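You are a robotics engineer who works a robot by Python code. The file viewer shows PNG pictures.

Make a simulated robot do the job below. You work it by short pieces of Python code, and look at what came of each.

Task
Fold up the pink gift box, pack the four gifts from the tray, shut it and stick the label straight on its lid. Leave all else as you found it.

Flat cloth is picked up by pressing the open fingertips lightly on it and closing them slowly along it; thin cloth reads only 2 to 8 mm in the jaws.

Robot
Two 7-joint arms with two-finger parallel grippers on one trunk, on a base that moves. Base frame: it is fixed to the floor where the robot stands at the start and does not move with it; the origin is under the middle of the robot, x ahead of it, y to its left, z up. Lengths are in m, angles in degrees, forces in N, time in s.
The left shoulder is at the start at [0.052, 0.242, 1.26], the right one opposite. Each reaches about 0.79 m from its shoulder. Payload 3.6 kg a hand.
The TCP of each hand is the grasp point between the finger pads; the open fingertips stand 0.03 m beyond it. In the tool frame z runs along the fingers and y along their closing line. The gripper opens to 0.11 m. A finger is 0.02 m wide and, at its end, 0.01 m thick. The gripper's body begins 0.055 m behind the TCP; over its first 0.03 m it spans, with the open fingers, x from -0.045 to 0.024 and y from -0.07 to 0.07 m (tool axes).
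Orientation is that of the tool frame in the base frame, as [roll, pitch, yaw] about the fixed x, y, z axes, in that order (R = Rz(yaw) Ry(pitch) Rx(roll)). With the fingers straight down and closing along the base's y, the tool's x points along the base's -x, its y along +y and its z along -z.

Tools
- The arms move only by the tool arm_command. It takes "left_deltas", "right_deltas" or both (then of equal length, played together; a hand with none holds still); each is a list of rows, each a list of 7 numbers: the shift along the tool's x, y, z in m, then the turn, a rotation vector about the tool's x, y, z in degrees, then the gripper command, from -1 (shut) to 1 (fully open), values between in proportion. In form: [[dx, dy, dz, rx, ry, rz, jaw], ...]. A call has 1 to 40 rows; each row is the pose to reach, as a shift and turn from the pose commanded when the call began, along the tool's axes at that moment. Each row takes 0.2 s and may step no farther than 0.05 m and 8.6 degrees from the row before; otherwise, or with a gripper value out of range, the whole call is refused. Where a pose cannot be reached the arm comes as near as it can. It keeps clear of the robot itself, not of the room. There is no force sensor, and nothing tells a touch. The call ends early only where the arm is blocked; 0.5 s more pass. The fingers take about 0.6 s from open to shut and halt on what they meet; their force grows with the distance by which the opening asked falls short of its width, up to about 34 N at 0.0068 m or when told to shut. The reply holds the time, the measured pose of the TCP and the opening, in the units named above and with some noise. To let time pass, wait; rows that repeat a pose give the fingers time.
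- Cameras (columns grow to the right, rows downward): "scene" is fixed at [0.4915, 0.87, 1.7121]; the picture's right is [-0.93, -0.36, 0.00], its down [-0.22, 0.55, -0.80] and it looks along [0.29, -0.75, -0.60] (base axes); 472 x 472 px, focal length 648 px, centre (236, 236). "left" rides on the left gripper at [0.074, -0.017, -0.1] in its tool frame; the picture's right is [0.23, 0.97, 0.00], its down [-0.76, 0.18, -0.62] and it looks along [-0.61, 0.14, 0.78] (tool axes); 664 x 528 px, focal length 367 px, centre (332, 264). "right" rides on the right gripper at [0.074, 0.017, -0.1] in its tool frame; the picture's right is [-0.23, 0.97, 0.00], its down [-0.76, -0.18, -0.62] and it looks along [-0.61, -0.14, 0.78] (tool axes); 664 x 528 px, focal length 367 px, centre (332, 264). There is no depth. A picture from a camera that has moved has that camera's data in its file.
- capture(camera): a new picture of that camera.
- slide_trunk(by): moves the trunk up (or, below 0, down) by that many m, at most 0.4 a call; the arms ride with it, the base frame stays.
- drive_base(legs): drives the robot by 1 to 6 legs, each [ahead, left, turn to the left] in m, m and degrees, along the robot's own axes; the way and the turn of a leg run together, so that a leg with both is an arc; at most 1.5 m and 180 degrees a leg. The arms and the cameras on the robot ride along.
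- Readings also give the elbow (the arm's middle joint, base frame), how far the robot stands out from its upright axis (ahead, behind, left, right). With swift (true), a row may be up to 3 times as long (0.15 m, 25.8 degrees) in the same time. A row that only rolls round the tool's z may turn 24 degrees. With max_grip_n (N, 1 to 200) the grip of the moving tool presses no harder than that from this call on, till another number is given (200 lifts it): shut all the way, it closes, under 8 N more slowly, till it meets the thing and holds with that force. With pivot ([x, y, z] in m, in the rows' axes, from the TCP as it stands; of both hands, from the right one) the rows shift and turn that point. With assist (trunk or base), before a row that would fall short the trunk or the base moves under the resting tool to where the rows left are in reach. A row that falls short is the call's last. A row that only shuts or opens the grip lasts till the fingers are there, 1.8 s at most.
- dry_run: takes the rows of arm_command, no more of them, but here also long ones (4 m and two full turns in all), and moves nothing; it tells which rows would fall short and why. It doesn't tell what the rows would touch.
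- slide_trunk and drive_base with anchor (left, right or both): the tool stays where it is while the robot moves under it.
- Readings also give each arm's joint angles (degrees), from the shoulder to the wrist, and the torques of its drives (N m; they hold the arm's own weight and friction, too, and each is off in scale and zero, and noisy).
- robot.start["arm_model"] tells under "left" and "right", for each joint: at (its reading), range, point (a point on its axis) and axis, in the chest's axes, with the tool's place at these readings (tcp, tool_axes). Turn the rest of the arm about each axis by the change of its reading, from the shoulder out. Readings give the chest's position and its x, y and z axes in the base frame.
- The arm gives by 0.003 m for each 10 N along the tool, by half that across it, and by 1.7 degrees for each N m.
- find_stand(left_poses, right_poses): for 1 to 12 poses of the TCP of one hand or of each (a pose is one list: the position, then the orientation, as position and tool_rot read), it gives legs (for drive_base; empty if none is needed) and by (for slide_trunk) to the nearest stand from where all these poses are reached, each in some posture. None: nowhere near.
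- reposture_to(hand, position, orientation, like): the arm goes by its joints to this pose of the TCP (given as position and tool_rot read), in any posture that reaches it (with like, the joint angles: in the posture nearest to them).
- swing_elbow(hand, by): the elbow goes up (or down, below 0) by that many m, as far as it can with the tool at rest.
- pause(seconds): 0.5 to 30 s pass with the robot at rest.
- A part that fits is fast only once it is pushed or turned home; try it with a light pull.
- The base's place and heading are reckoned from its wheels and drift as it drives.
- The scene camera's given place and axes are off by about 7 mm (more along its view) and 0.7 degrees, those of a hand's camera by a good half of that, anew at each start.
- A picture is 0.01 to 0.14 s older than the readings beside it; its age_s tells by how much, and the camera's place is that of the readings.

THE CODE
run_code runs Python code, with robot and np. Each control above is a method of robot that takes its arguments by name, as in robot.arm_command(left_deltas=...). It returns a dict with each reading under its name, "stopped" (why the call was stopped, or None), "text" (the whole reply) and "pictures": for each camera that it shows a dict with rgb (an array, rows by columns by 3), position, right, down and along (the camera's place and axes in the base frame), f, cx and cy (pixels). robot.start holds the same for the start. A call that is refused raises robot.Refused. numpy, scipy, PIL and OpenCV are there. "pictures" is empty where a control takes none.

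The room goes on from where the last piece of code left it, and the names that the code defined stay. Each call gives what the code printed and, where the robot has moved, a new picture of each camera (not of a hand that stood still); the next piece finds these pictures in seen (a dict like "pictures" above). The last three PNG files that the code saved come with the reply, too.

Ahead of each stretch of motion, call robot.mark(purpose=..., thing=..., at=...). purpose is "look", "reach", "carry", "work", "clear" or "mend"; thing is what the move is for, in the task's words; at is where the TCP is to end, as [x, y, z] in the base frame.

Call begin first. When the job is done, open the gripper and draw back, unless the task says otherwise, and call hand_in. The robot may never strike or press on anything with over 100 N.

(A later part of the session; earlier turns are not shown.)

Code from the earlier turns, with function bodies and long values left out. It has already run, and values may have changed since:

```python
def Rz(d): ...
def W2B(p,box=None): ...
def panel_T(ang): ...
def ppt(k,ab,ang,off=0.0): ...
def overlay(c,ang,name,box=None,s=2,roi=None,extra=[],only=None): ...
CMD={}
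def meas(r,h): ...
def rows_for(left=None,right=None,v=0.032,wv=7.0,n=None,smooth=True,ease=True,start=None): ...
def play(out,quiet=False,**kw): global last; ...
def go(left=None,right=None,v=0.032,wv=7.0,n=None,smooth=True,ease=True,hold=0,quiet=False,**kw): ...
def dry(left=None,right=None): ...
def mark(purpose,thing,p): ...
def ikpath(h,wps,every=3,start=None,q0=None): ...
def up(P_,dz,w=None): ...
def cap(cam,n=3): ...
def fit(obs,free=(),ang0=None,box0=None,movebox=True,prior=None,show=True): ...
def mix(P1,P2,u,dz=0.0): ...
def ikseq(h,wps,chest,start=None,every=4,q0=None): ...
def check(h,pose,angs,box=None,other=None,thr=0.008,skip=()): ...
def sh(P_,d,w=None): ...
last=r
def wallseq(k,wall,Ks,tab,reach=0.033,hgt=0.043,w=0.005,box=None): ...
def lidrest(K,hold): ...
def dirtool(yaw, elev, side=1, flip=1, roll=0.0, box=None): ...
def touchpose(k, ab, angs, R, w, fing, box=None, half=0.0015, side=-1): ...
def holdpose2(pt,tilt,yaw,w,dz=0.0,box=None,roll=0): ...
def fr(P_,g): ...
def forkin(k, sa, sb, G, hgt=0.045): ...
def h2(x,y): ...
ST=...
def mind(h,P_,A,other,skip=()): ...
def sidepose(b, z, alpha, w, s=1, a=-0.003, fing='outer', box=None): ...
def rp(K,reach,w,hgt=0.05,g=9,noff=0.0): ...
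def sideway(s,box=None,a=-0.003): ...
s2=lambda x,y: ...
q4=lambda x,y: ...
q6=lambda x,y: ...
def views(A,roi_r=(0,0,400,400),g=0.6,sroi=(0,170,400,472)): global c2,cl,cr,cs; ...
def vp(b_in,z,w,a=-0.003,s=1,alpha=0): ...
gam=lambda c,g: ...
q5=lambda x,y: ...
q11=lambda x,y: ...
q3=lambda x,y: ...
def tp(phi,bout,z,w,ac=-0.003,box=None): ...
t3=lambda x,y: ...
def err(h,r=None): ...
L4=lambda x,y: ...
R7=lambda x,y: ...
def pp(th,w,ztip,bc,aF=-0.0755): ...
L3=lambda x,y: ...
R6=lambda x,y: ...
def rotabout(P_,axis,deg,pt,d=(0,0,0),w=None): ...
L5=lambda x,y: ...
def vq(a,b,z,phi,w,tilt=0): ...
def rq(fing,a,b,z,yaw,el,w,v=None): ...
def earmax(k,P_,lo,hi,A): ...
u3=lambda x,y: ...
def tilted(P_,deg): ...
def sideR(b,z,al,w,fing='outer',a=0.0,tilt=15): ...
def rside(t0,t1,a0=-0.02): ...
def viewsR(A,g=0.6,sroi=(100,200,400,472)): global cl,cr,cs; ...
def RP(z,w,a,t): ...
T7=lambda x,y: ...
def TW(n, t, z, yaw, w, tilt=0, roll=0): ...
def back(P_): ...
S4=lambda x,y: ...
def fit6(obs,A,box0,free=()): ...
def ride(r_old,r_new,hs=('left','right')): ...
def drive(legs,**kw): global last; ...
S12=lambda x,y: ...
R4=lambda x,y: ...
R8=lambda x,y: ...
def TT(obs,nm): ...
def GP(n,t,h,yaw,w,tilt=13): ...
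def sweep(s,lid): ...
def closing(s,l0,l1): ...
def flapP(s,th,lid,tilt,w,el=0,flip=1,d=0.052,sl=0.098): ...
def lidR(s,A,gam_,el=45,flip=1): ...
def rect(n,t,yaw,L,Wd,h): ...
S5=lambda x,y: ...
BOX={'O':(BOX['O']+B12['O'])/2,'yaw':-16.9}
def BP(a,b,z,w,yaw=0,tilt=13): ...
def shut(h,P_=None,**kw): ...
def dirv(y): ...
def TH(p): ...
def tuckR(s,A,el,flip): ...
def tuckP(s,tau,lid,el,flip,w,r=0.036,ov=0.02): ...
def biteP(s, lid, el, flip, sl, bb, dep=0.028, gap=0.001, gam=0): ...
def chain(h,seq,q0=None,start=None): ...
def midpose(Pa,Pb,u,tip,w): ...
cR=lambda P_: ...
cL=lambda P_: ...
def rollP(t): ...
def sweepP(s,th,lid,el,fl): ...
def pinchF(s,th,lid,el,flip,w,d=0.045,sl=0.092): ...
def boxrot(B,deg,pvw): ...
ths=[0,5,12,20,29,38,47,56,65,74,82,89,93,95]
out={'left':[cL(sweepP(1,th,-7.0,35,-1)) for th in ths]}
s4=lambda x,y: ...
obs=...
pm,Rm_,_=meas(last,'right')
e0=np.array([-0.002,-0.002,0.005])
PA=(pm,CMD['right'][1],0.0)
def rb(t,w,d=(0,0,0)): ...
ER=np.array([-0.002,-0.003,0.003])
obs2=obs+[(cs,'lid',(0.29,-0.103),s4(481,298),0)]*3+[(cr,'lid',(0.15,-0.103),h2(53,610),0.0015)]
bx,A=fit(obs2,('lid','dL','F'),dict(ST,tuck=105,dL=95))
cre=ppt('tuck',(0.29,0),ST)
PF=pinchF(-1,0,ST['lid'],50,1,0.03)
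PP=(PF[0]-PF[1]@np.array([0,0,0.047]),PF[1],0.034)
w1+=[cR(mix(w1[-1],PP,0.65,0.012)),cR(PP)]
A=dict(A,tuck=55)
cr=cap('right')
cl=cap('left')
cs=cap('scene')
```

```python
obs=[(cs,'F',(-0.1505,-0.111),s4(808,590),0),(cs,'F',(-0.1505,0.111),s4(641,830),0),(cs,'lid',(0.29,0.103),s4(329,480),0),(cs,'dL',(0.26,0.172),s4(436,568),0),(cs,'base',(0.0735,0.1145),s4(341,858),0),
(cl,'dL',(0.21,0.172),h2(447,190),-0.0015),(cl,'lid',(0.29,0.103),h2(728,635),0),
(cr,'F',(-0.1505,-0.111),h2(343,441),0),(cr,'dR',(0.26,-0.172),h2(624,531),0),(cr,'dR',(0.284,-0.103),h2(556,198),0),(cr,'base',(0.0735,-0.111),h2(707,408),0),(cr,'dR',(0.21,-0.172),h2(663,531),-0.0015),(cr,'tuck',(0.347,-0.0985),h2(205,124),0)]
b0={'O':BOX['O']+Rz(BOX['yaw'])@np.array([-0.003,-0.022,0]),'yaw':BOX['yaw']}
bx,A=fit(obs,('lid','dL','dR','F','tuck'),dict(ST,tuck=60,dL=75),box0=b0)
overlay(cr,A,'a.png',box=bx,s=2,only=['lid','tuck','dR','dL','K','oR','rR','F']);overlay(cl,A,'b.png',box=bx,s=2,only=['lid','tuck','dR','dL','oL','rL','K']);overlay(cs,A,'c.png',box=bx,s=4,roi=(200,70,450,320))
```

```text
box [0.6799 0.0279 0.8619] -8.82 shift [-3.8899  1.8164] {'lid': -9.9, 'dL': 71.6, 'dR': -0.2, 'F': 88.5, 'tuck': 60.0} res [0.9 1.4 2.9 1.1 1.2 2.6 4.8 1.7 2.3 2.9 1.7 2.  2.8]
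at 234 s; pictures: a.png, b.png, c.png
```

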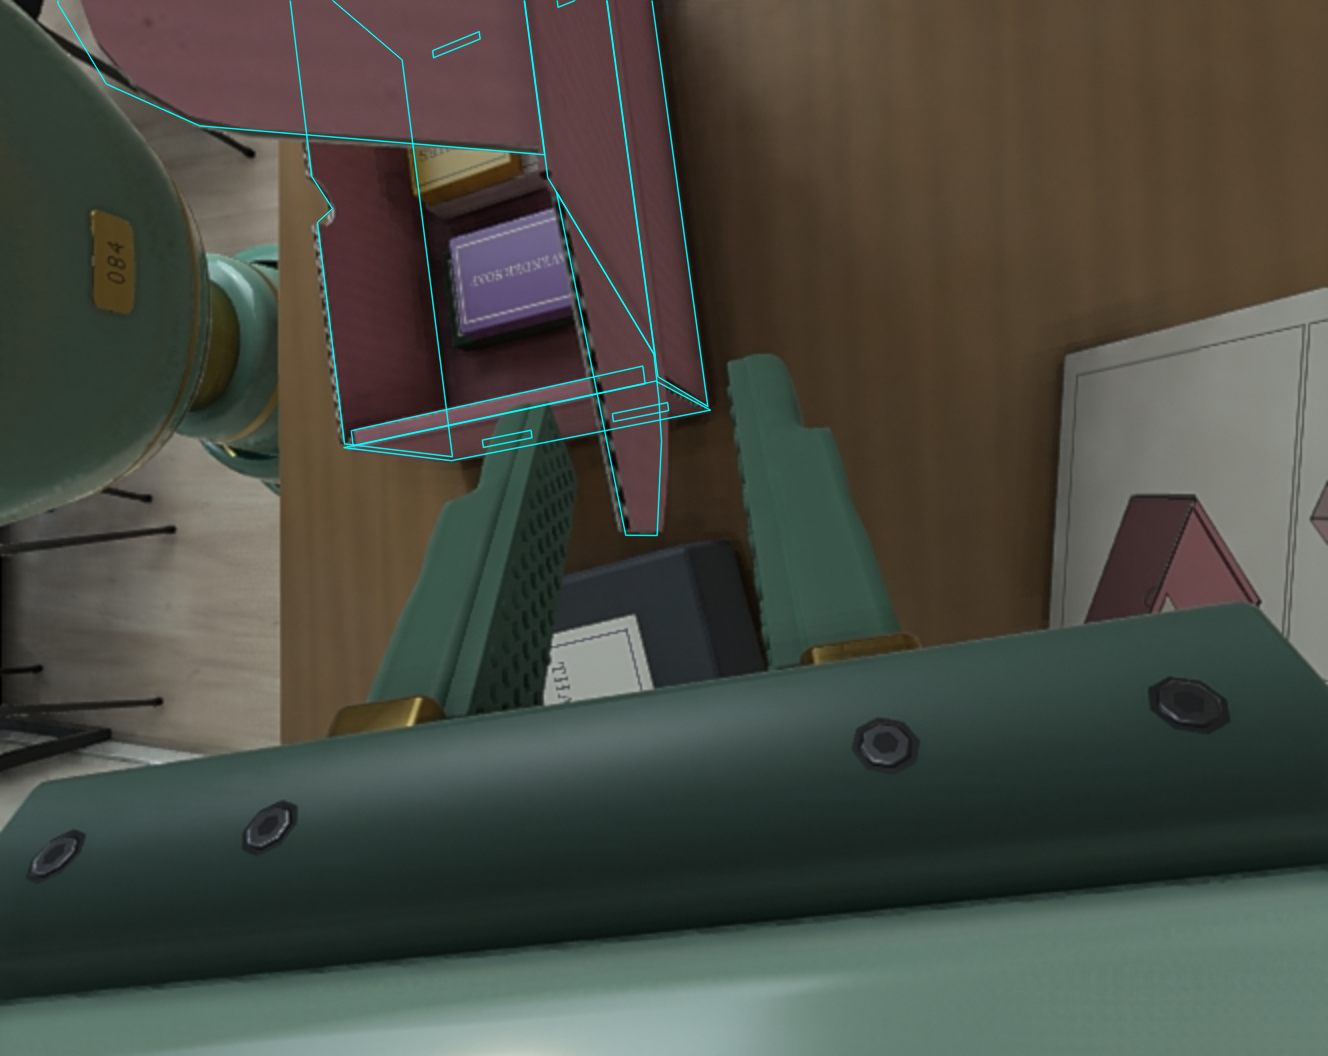

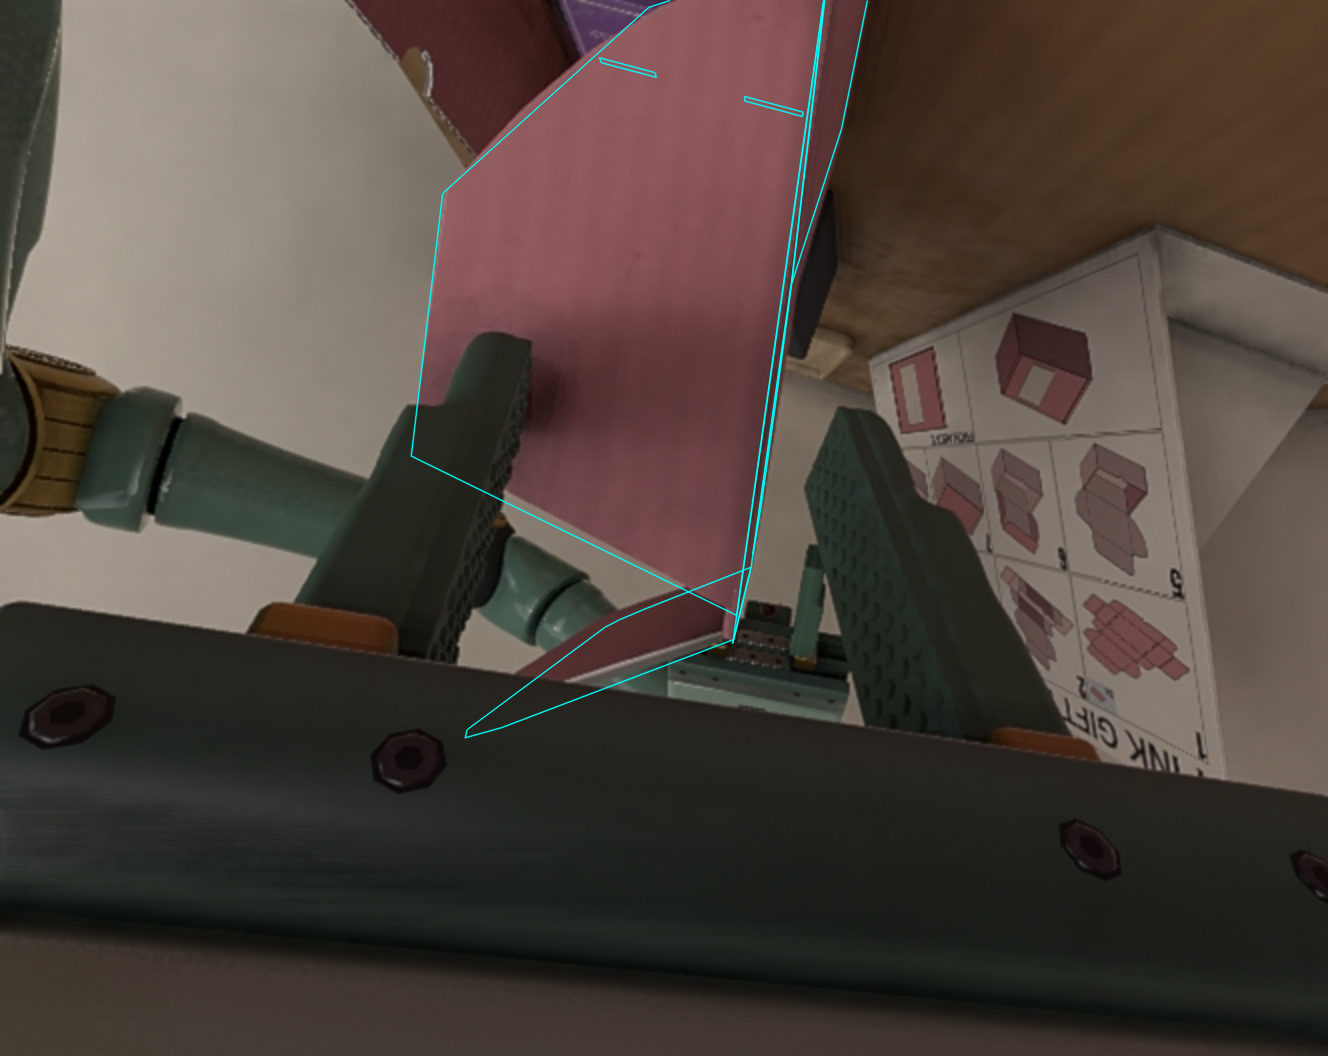

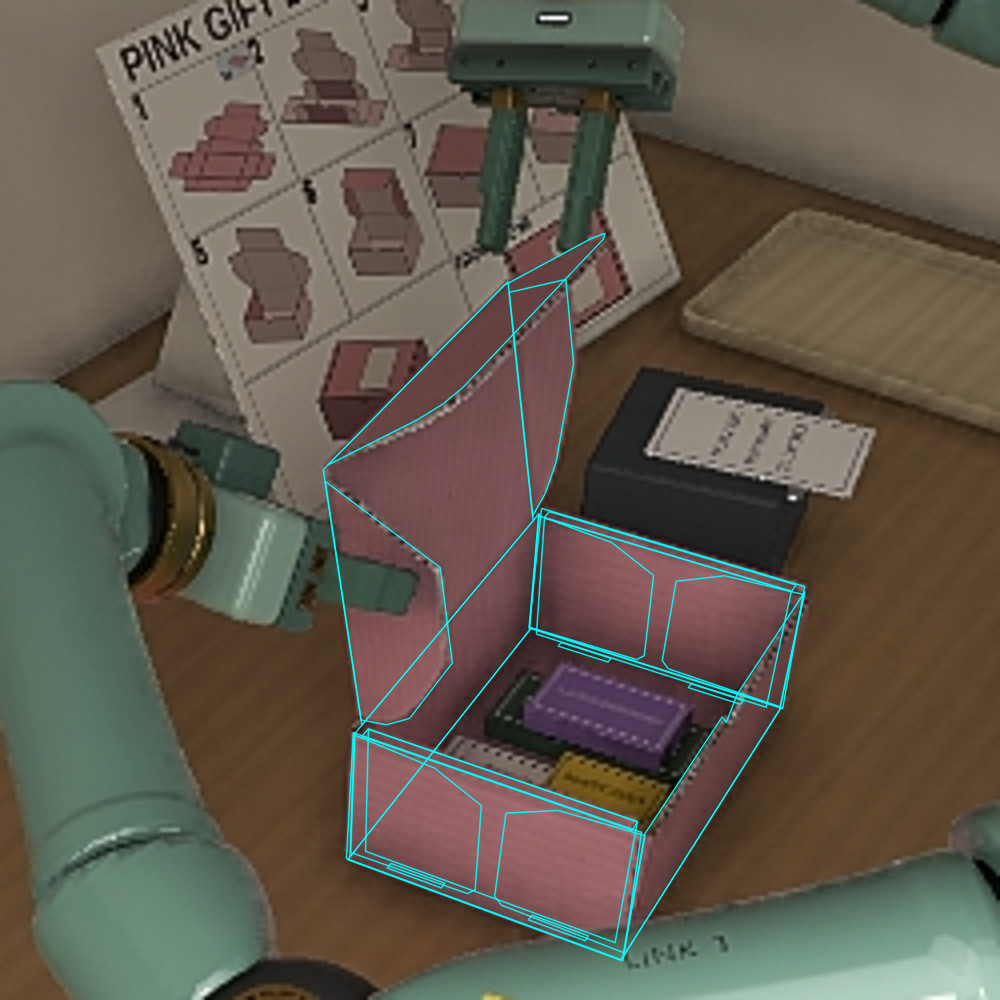

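```python
BOX.update(bx);ST['lid']=-9.7;ST['F']=88
ER=np.array([-0.001,-0.001,0.0035])
for el in (50,45):
  for th in (0,50,75,95):
    print(el,th,check('right',pinchF(-1,th,ST['lid'],el,1,0.004,d=0.047),dict(ST,tuck=60,dR=th,dL=72),thr=0.02,skip=('dR',),other=CMD['left']))
for p in rows_for(right=[cR(pinchF(-1,0,ST['lid'],48,1,0.03,d=0.047))],v=0.015)['right']: print(check('right',sh(p,ER),dict(ST,tuck=60,dL=72),thr=0.015))
dry(right=[cR(pinchF(-1,th,ST['lid'],48,1,0.004,d=0.047)) for th in (0,30,60,95)])
```

```text
50 0 
50 50 
50 75 
50 95 body/tuck 14
45 0 
45 50 
45 75 
45 95 
tip-/dR 6
tip-/dR 9
tip-/dR 13, fin-/dR 13
tip+/dR 15, tip-/dR 15, fin+/dR 15, fin-/dR 15
every row is in reach
at 234 s; pictures: scene
```

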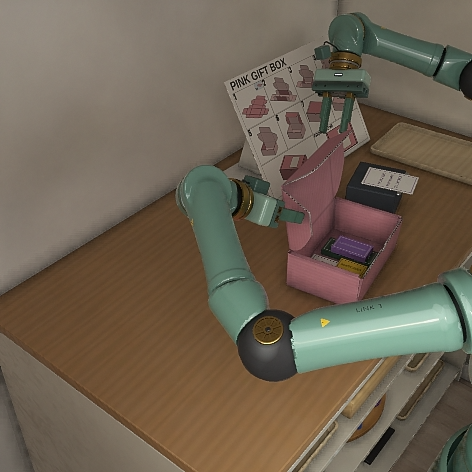

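```python
pf=lambda th,w,dz=0.0: up(cR(pinchF(-1,th,ST['lid'],48,1,w,d=0.047)),dz)
r=go(right=[pf(0,0.018,0.003)],v=0.018,quiet=True)
rows=[pf(0,0.0045,0.002),pf(3,0.0045,0.001)]+[pf(th,0.0045,-0.0015) for th in list(np.arange(10,96,7.8))+[99,101]]
mark('work','right dust flap',rows[-1][0])
r=play({'right':rows})
A=dict(ST,tuck=60,dL=72,dR=96)
cr=cap('right');cl=cap('left');cs=cap('scene')
overlay(cr,A,'a.png',s=2,only=['lid','tuck','dR','dL','K','oR','rR','F']);overlay(cl,A,'b.png',s=2,only=['lid','tuck','dR','dL','oL','rL','K']);overlay(cs,A,'c.png',s=4,roi=(200,70,450,320))
```

```text
t 239.1 rows 16
left box [0.0862 0.1428 0.1914] err(box) [ 0.7 -3.2 -2. ] rot 0.4 w 0.0560 q [79.1, 45.9, -59.6, 87.9, 155.1, -94.0, -27.4] tq [16.34, 2.22, 6.93, 1.88, 0.72, 0.75, -0.13]
right box [ 0.0311 -0.0922  0.2019] err(box) [-0.3 -3.1  4.9] rot 0.3 w 0.0056 q [105.4, 29.0, -83.5, 118.5, -154.6, 121.3, 47.0] tq [13.86, -0.89, 6.47, -0.99, -0.48, -0.4, 0.14]
at 239 s; pictures: scene, right, a.png, b.png, c.png
```

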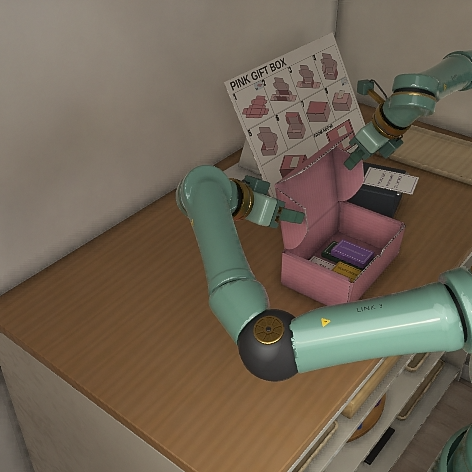

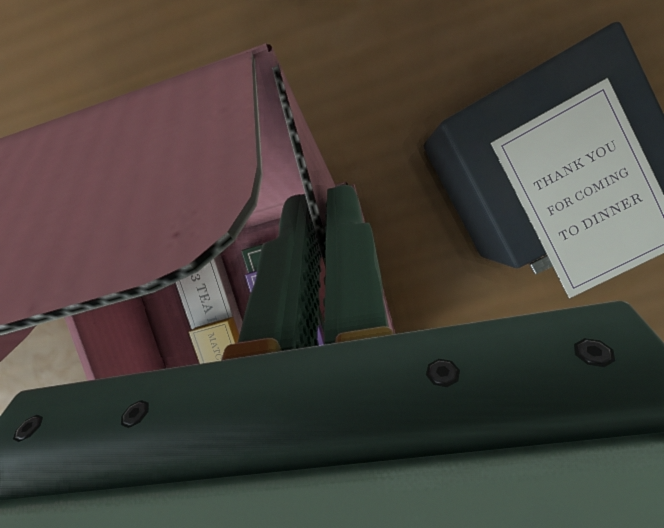

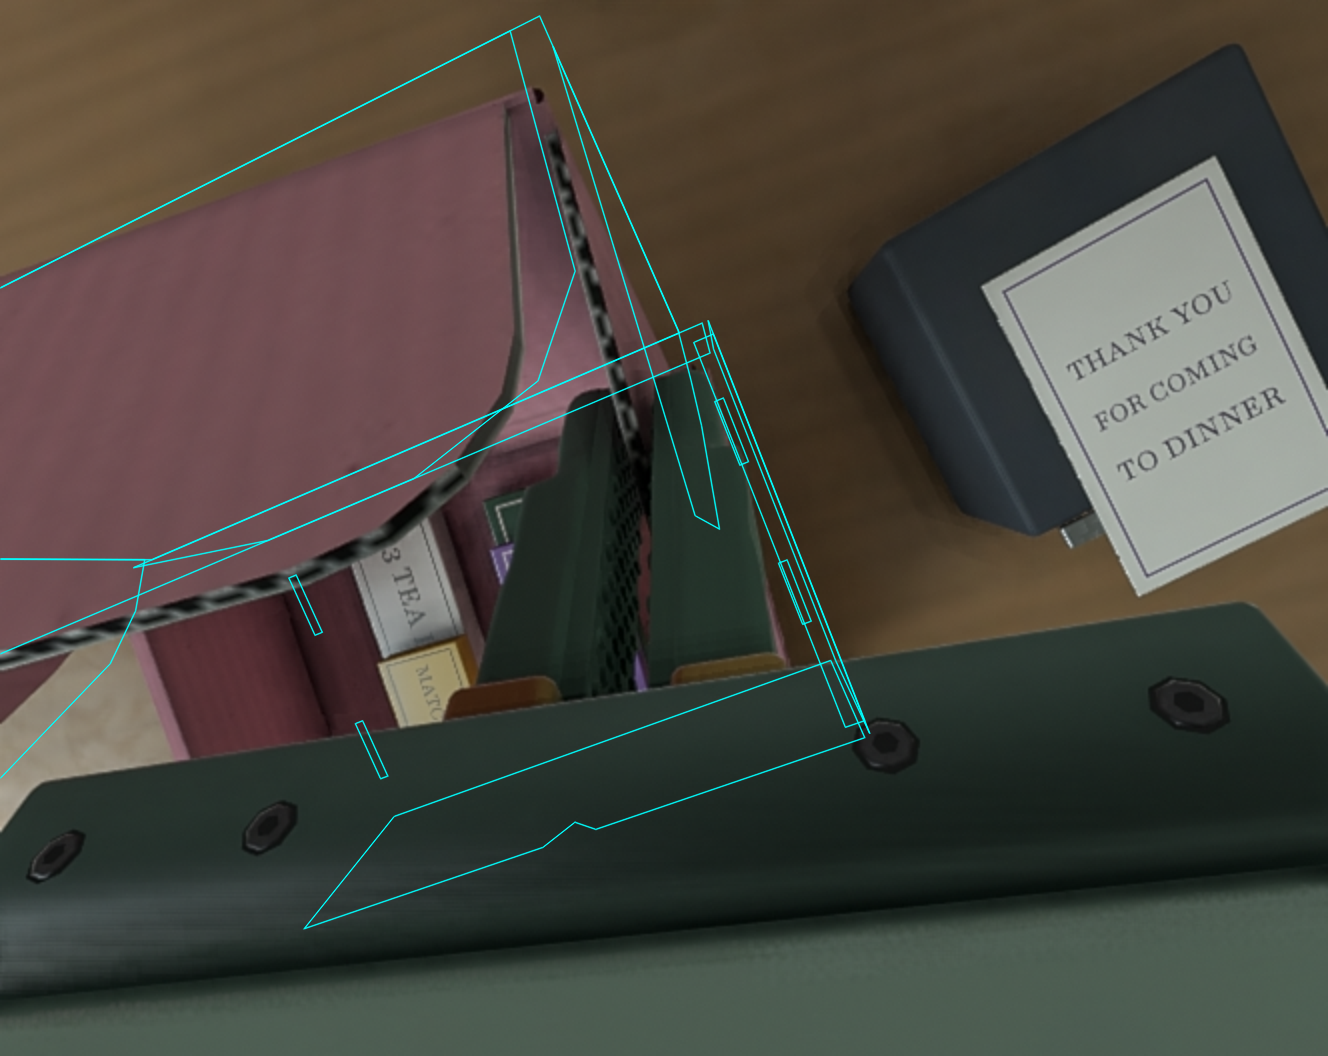

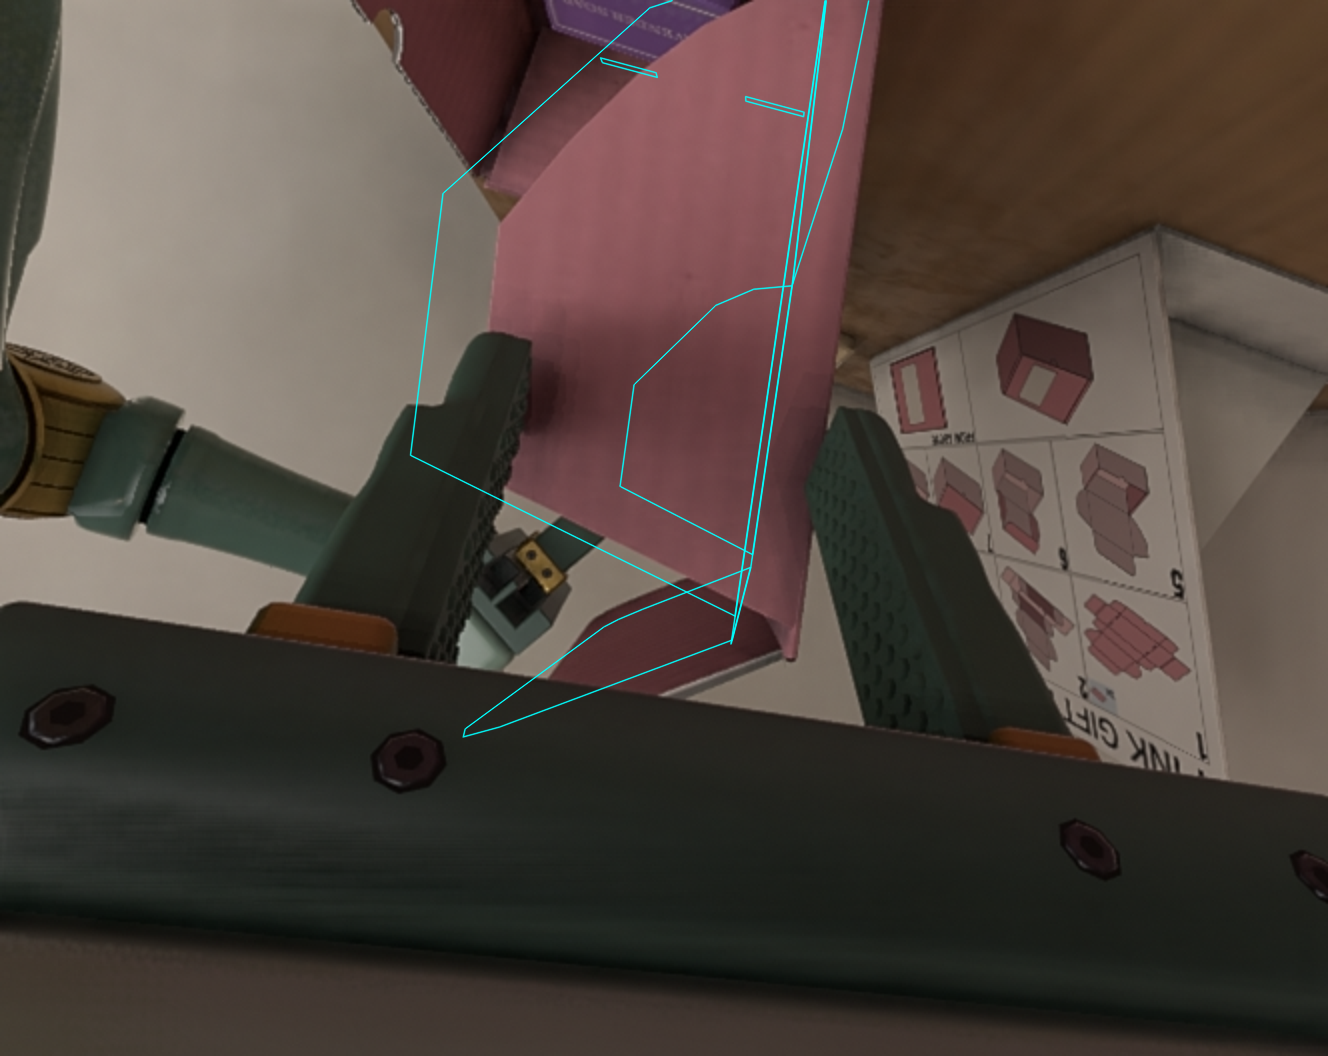

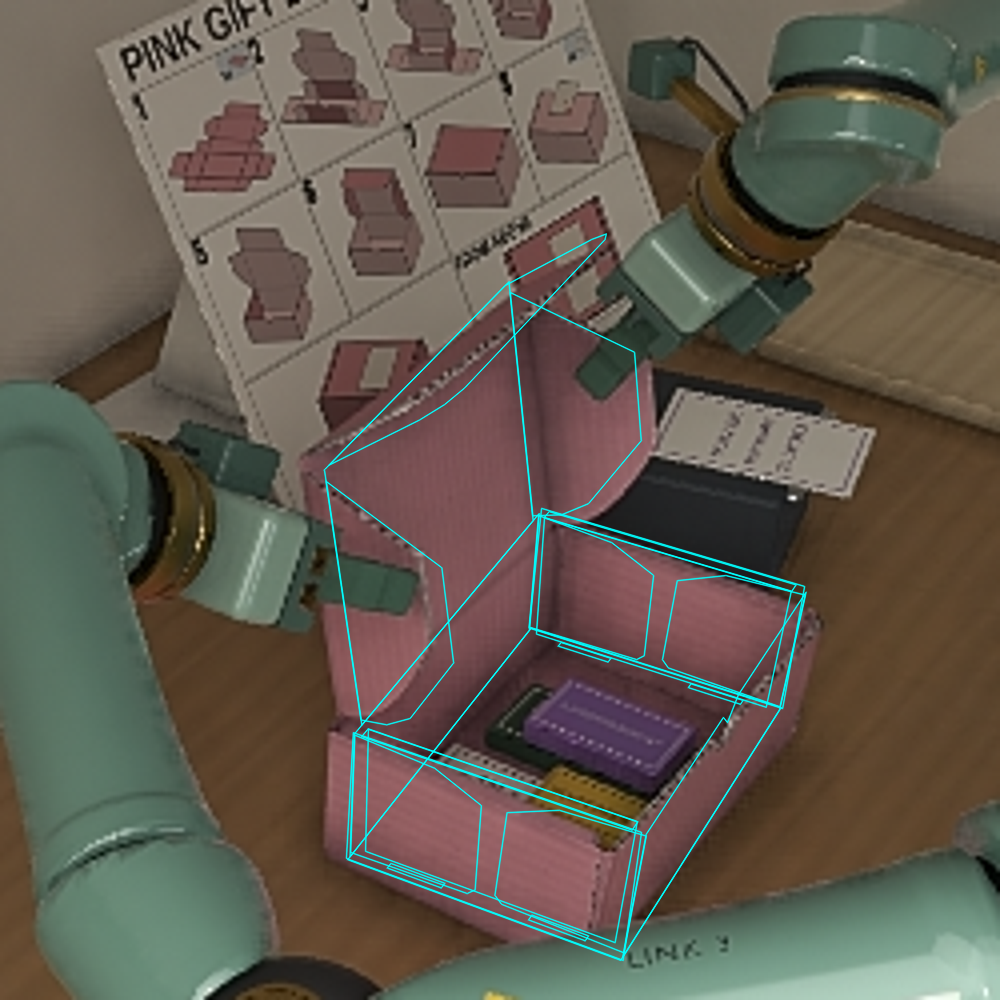

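```python
crLab2=cr
obs=[(cs,'F',(-0.1505,-0.111),s4(821,621),0),(cs,'F',(-0.1505,0.111),s4(613,852),0),(cs,'lid',(0.29,0.103),s4(303,460),0),(cs,'base',(0.0735,0.1145),s4(324,852),0),(cs,'dR',(0.21,-0.172),s4(655,448),0),
(cl,'dL',(0.21,0.172),h2(500,222),-0.0015),(cl,'lid',(0.29,0.103),h2(792,657),0),(cl,'F',(-0.1505,-0.111),h2(478,178),0),
(cr,'lid',(0.29,-0.103),h2(538,95),0),(cr,'dR',(0.284,-0.103),h2(553,135),0),(cr,'tuck',(0.347,-0.0985),h2(516,352),0)]
b0={'O':BOX['O']+Rz(BOX['yaw'])@np.array([-0.0,0.01,0]),'yaw':BOX['yaw']-7}
bx,A=fit(obs,('lid','dL','dR','F','tuck'),dict(ST,tuck=60,dL=75,dR=85),box0=b0)
overlay(cr,A,'a.png',box=bx,s=2,only=['lid','tuck','dR','dL','K','oR','rR','F','oL','rL']);overlay(cl,A,'b.png',box=bx,s=2,only=['lid','tuck','dR','dL','oL','rL','K','F']);overlay(cs,A,'c.png',box=bx,s=4,roi=(200,70,450,320))
```

```text
box [0.6781 0.0417 0.8619] -14.96 shift [0.7156 3.8137] {'lid': -10.4, 'dL': 87.3, 'dR': 90.2, 'F': 86.9, 'tuck': 55.4} res [1.3 1.8 1.9 2.1 0.6 2.5 4.6 1.3 3.4 5.7 2.9]
at 239 s; pictures: a.png, b.png, c.png
```

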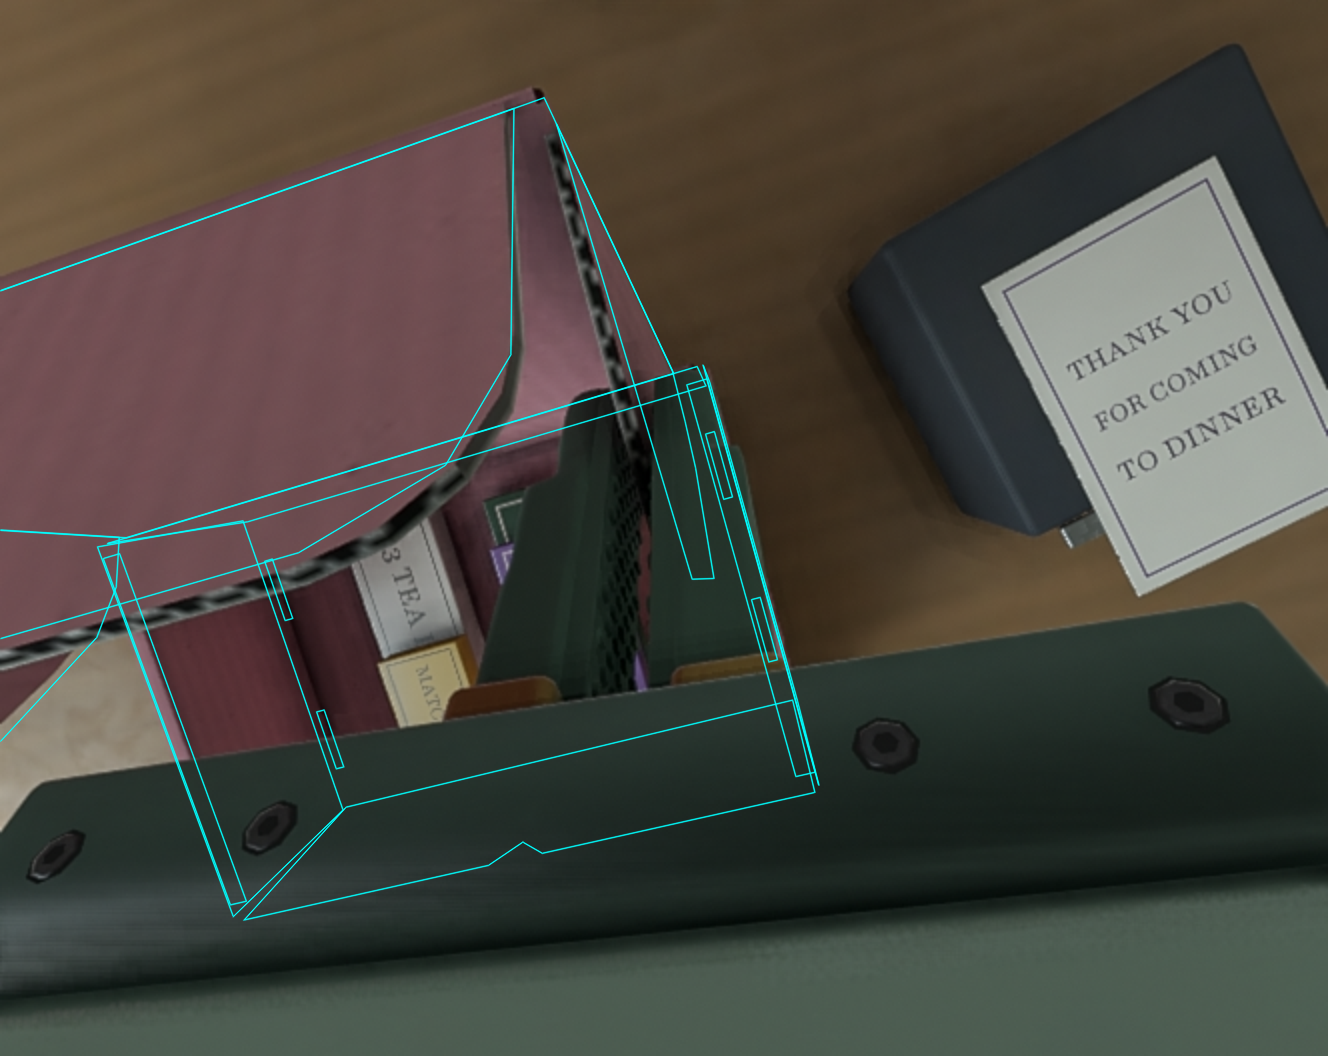

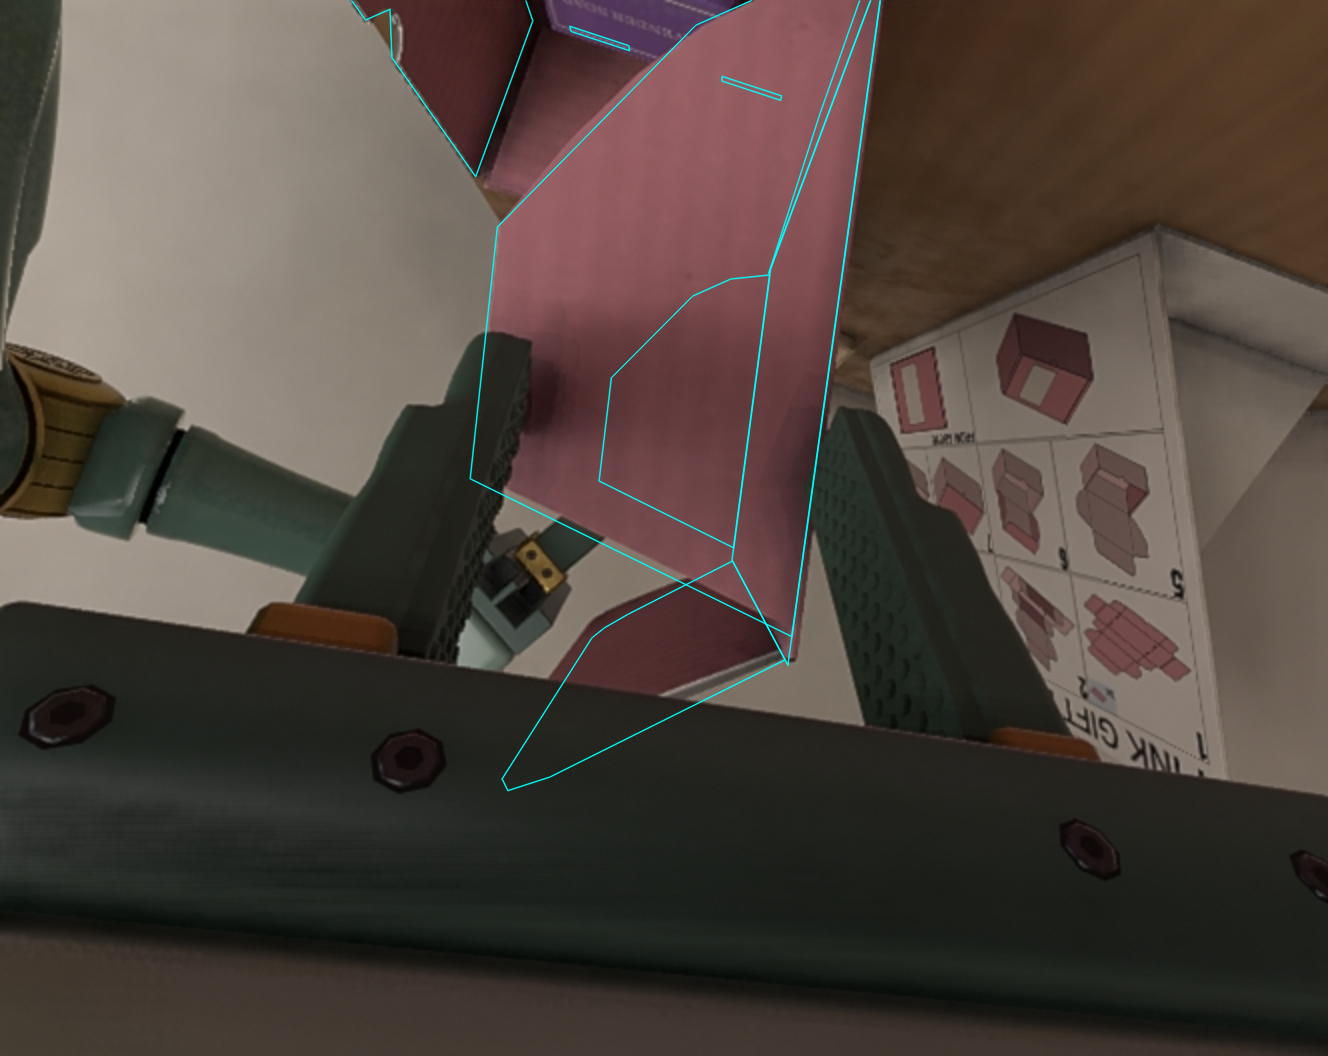

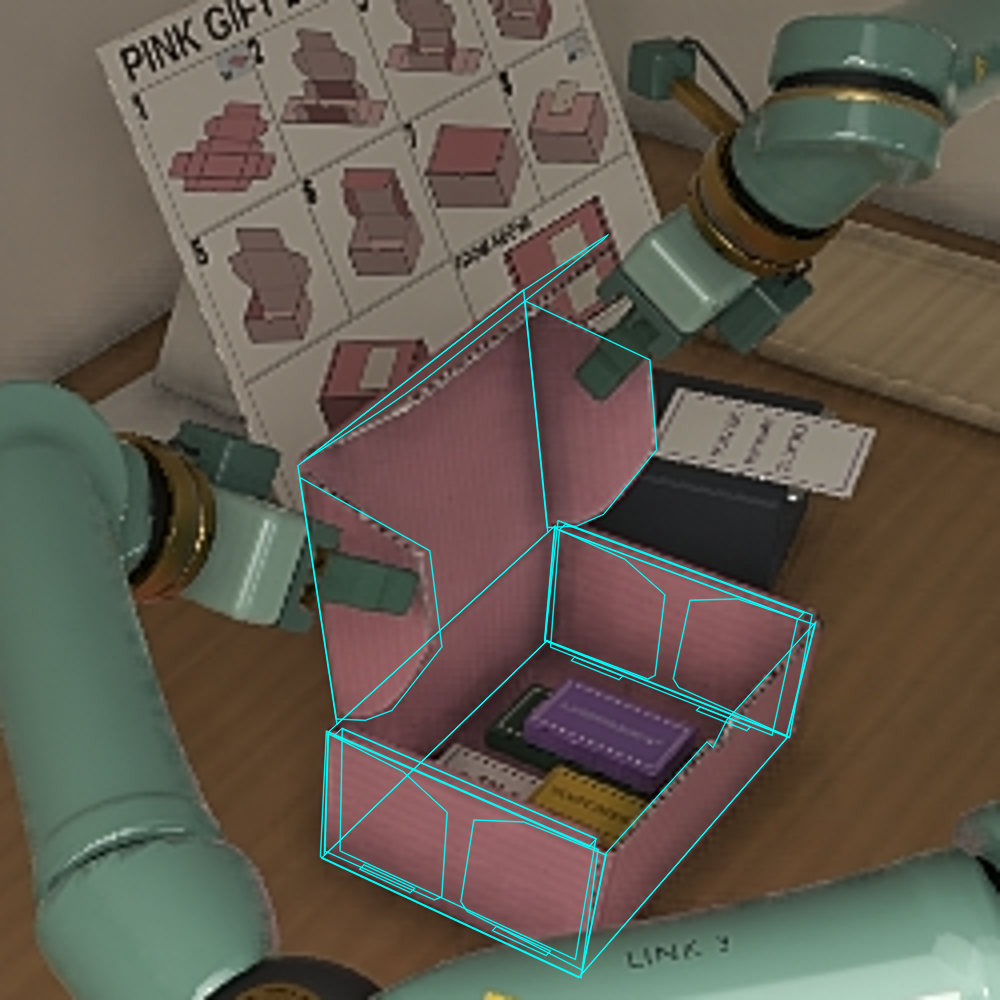

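```python
BOX.update(bx);ST['lid']=-10.4;ST['F']=87
def sw2(s,th,lid,el,fl,dw=0.0):
    g=np.interp(th,[30,60,95],[0,7,15]);w=np.interp(th,[30,60,95],[0.036,0.047,0.054])+dw
    return flapP(s,th,lid,g,w,el,fl,d=0.050,sl=0.100)
ER=np.array([-0.001,-0.002,0.003]);EL=np.array([0.0007,-0.0025,-0.002])
cf=ppt('lid',(0.15,-0.103),ST);u=panel_T(ST)['lid'][:3,0]
def rb2(t,w,back=0.0):
    P_=rotabout(CMD['right'],u,t,cf,w=w);return (P_[0]-P_[1]@np.array([0,0,back])+np.array([0,0,0.0015]),P_[1],w)
S30=cR(sw2(-1,28,ST['lid'],30,1))
wa=rb2(52,0.03,0.047)
wR=[rb2(12,0.009),rb2(28,0.018),rb2(44,0.028,0.008),wa,sh(mix(wa,S30,0.6),(0.004,-0.022,0.008)),S30]
wL=[cL(sw2(1,66,ST['lid'],38,-1,0.003))]
oR=rows_for(right=wR)['right'];oL=rows_for(left=wL,n=6)['left'];oL+= [oL[-1]]*(len(oR)-len(oL))
for a,b in zip(oR,oL):
    print(W2B(a[0]+a[1]@np.array([0,0,0.03])).round(3),'%.3f'%a[2],check('right',sh(a,ER),dict(ST,tuck=60,dR=44,dL=66),thr=0.012),'|',check('left',sh(b,EL),dict(ST,tuck=60,dR=44,dL=66),thr=0.006))
ikpath('right',wR)
dry(right=wR+[cR(sw2(-1,th,ST['lid'],30,1)) for th in (60,95)]+[cR(sw2(-1,95,l,30,1)) for l in (10,30,52)])
dry(left=wL+[cL(sw2(1,95,l,38,-1)) for l in (-10,10,30,52)])
for l in (-10,52):
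    A=dict(ST,lid=l,tuck=60,dR=95,dL=95);print(check('right',sw2(-1,95,l,30,1),A,thr=0.012),'|',check('left',sw2(1,95,l,38,-1),A,thr=0.012))
```

```text
[ 0.058 -0.104  0.172] 0.006 tip+/dR 10 | tip+/lid 2, tip+/dL 2, tip-/dL -4
[ 0.058 -0.108  0.173] 0.008 tip+/dR 6 | tip+/lid 5, tip+/dL 5, tip-/dL -4
[ 0.059 -0.111  0.173] 0.012 tip+/dR 2, fin+/dR 6 | tip-/dL -4
[ 0.06  -0.115  0.172] 0.015 tip+/dR -2, fin+/dR 1 | tip-/dL -2
[ 0.061 -0.119  0.172] 0.019 tip+/dR -4, fin+/dR -4 | tip-/dL 1
[ 0.062 -0.123  0.174] 0.023 tip+/dR -2, fin+/dR -3 | tip-/dL 2
[ 0.063 -0.128  0.177] 0.027 tip+/dR 6, fin+/dR 5 | tip-/dL 2
[ 0.057 -0.144  0.2  ] 0.029  | tip-/dL 2
[ 0.056 -0.157  0.209] 0.030  | tip-/dL 2
[ 0.064 -0.164  0.206] 0.031  | tip-/dL 2
[ 0.073 -0.169  0.202] 0.032  | tip-/dL 2
[ 0.083 -0.17   0.196] 0.033  | tip-/dL 2
[ 0.09  -0.167  0.19 ] 0.034  | tip-/dL 2
[ 0.096 -0.161  0.183] 0.035  | tip-/dL 2
[ 0.1   -0.152  0.173] 0.036  | tip-/dL 2
[ 0.103 -0.146  0.168] 0.036  | tip-/dL 2
0 [ 105.   31.  -84.  119. -153.  117.   46.] e0.000 elbow [ 0.59 -0.34  1.19] wrist [ 0.62 -0.06  1.22]
3 [ 100.   41.  -78.  122. -141.   99.   31.] e0.000 elbow [ 0.56 -0.39  1.17] wrist [ 0.64 -0.12  1.22]
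6 [  95.   49.  -73.  118. -122.   85.    7.] e0.000 elbow [ 0.53 -0.43  1.15] wrist [ 0.66 -0.18  1.22]
9 [ 92.  56. -67. 109. -99.  81. -25.] e0.000 elbow [ 0.51 -0.45  1.15] wrist [ 0.7  -0.25  1.23]
12 [ 86.  52. -64.  91. -83.  83. -60.] e0.000 elbow [ 0.52 -0.44  1.12] wrist [ 0.76 -0.29  1.19]
15 [ 83.  43. -65.  75. -76.  93. -86.] e0.000 elbow [ 0.55 -0.4   1.1 ] wrist [ 0.81 -0.29  1.14]
every row is in reach
every row is in reach
tip+/lid 4, fin+/lid 10, tip+/dR 8, tip-/dR 2, fin+/dR 10 | tip+/lid 4, fin+/lid 9, tip+/dL 8, tip-/dL 2, fin+/dL 9
tip+/lid 4, fin+/lid 10, tip-/oR 10, tip-/rR 11, tip+/dR 8, tip-/dR 2, fin+/dR 10 | tip+/lid 4, fin+/lid 9, tip-/oL 11, tip-/rL 12, tip+/dL 8, tip-/dL 2, fin+/dL 9
at 239 s; pictures: scene
```

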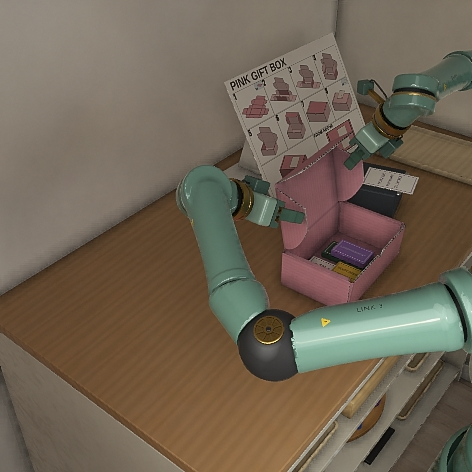

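```python
mark('reach','right dust flap',S30[0])
r=play({'right':oR,'left':oL})
A=dict(ST,tuck=60,dL=66,dR=44)
cr=cap('right');cl=cap('left');cs=cap('scene')
overlay(cr,A,'a.png',s=2,only=['lid','tuck','dR','dL','K','oR','rR','F']);overlay(cl,A,'b.png',s=2,only=['lid','tuck','dR','dL','oL','rL','K','F']);overlay(cs,A,'c.png',s=4,roi=(200,70,450,320))
```

```text
t 243.5 rows 16
left box [0.0872 0.1498 0.1928] err(box) [-1.6 -2.7 -1.3] rot 0.1 w 0.0509 q [83.5, 43.8, -62.4, 80.9, 158.4, -101.4, -23.2] tq [16.5, 1.73, 7.01, 1.85, 0.86, 0.87, -0.09]
right box [ 0.1028 -0.1751  0.1845] err(box) [-2.8 -3.6  1.4] rot 0.4 w 0.0352 q [80.4, 43.1, -60.8, 76.7, -79.0, 94.2, -85.4] tq [16.5, 1.5, 6.17, 1.58, 0.76, 0.1, 0.11]
at 243 s; pictures: scene, right, left, a.png, b.png, c.png
```

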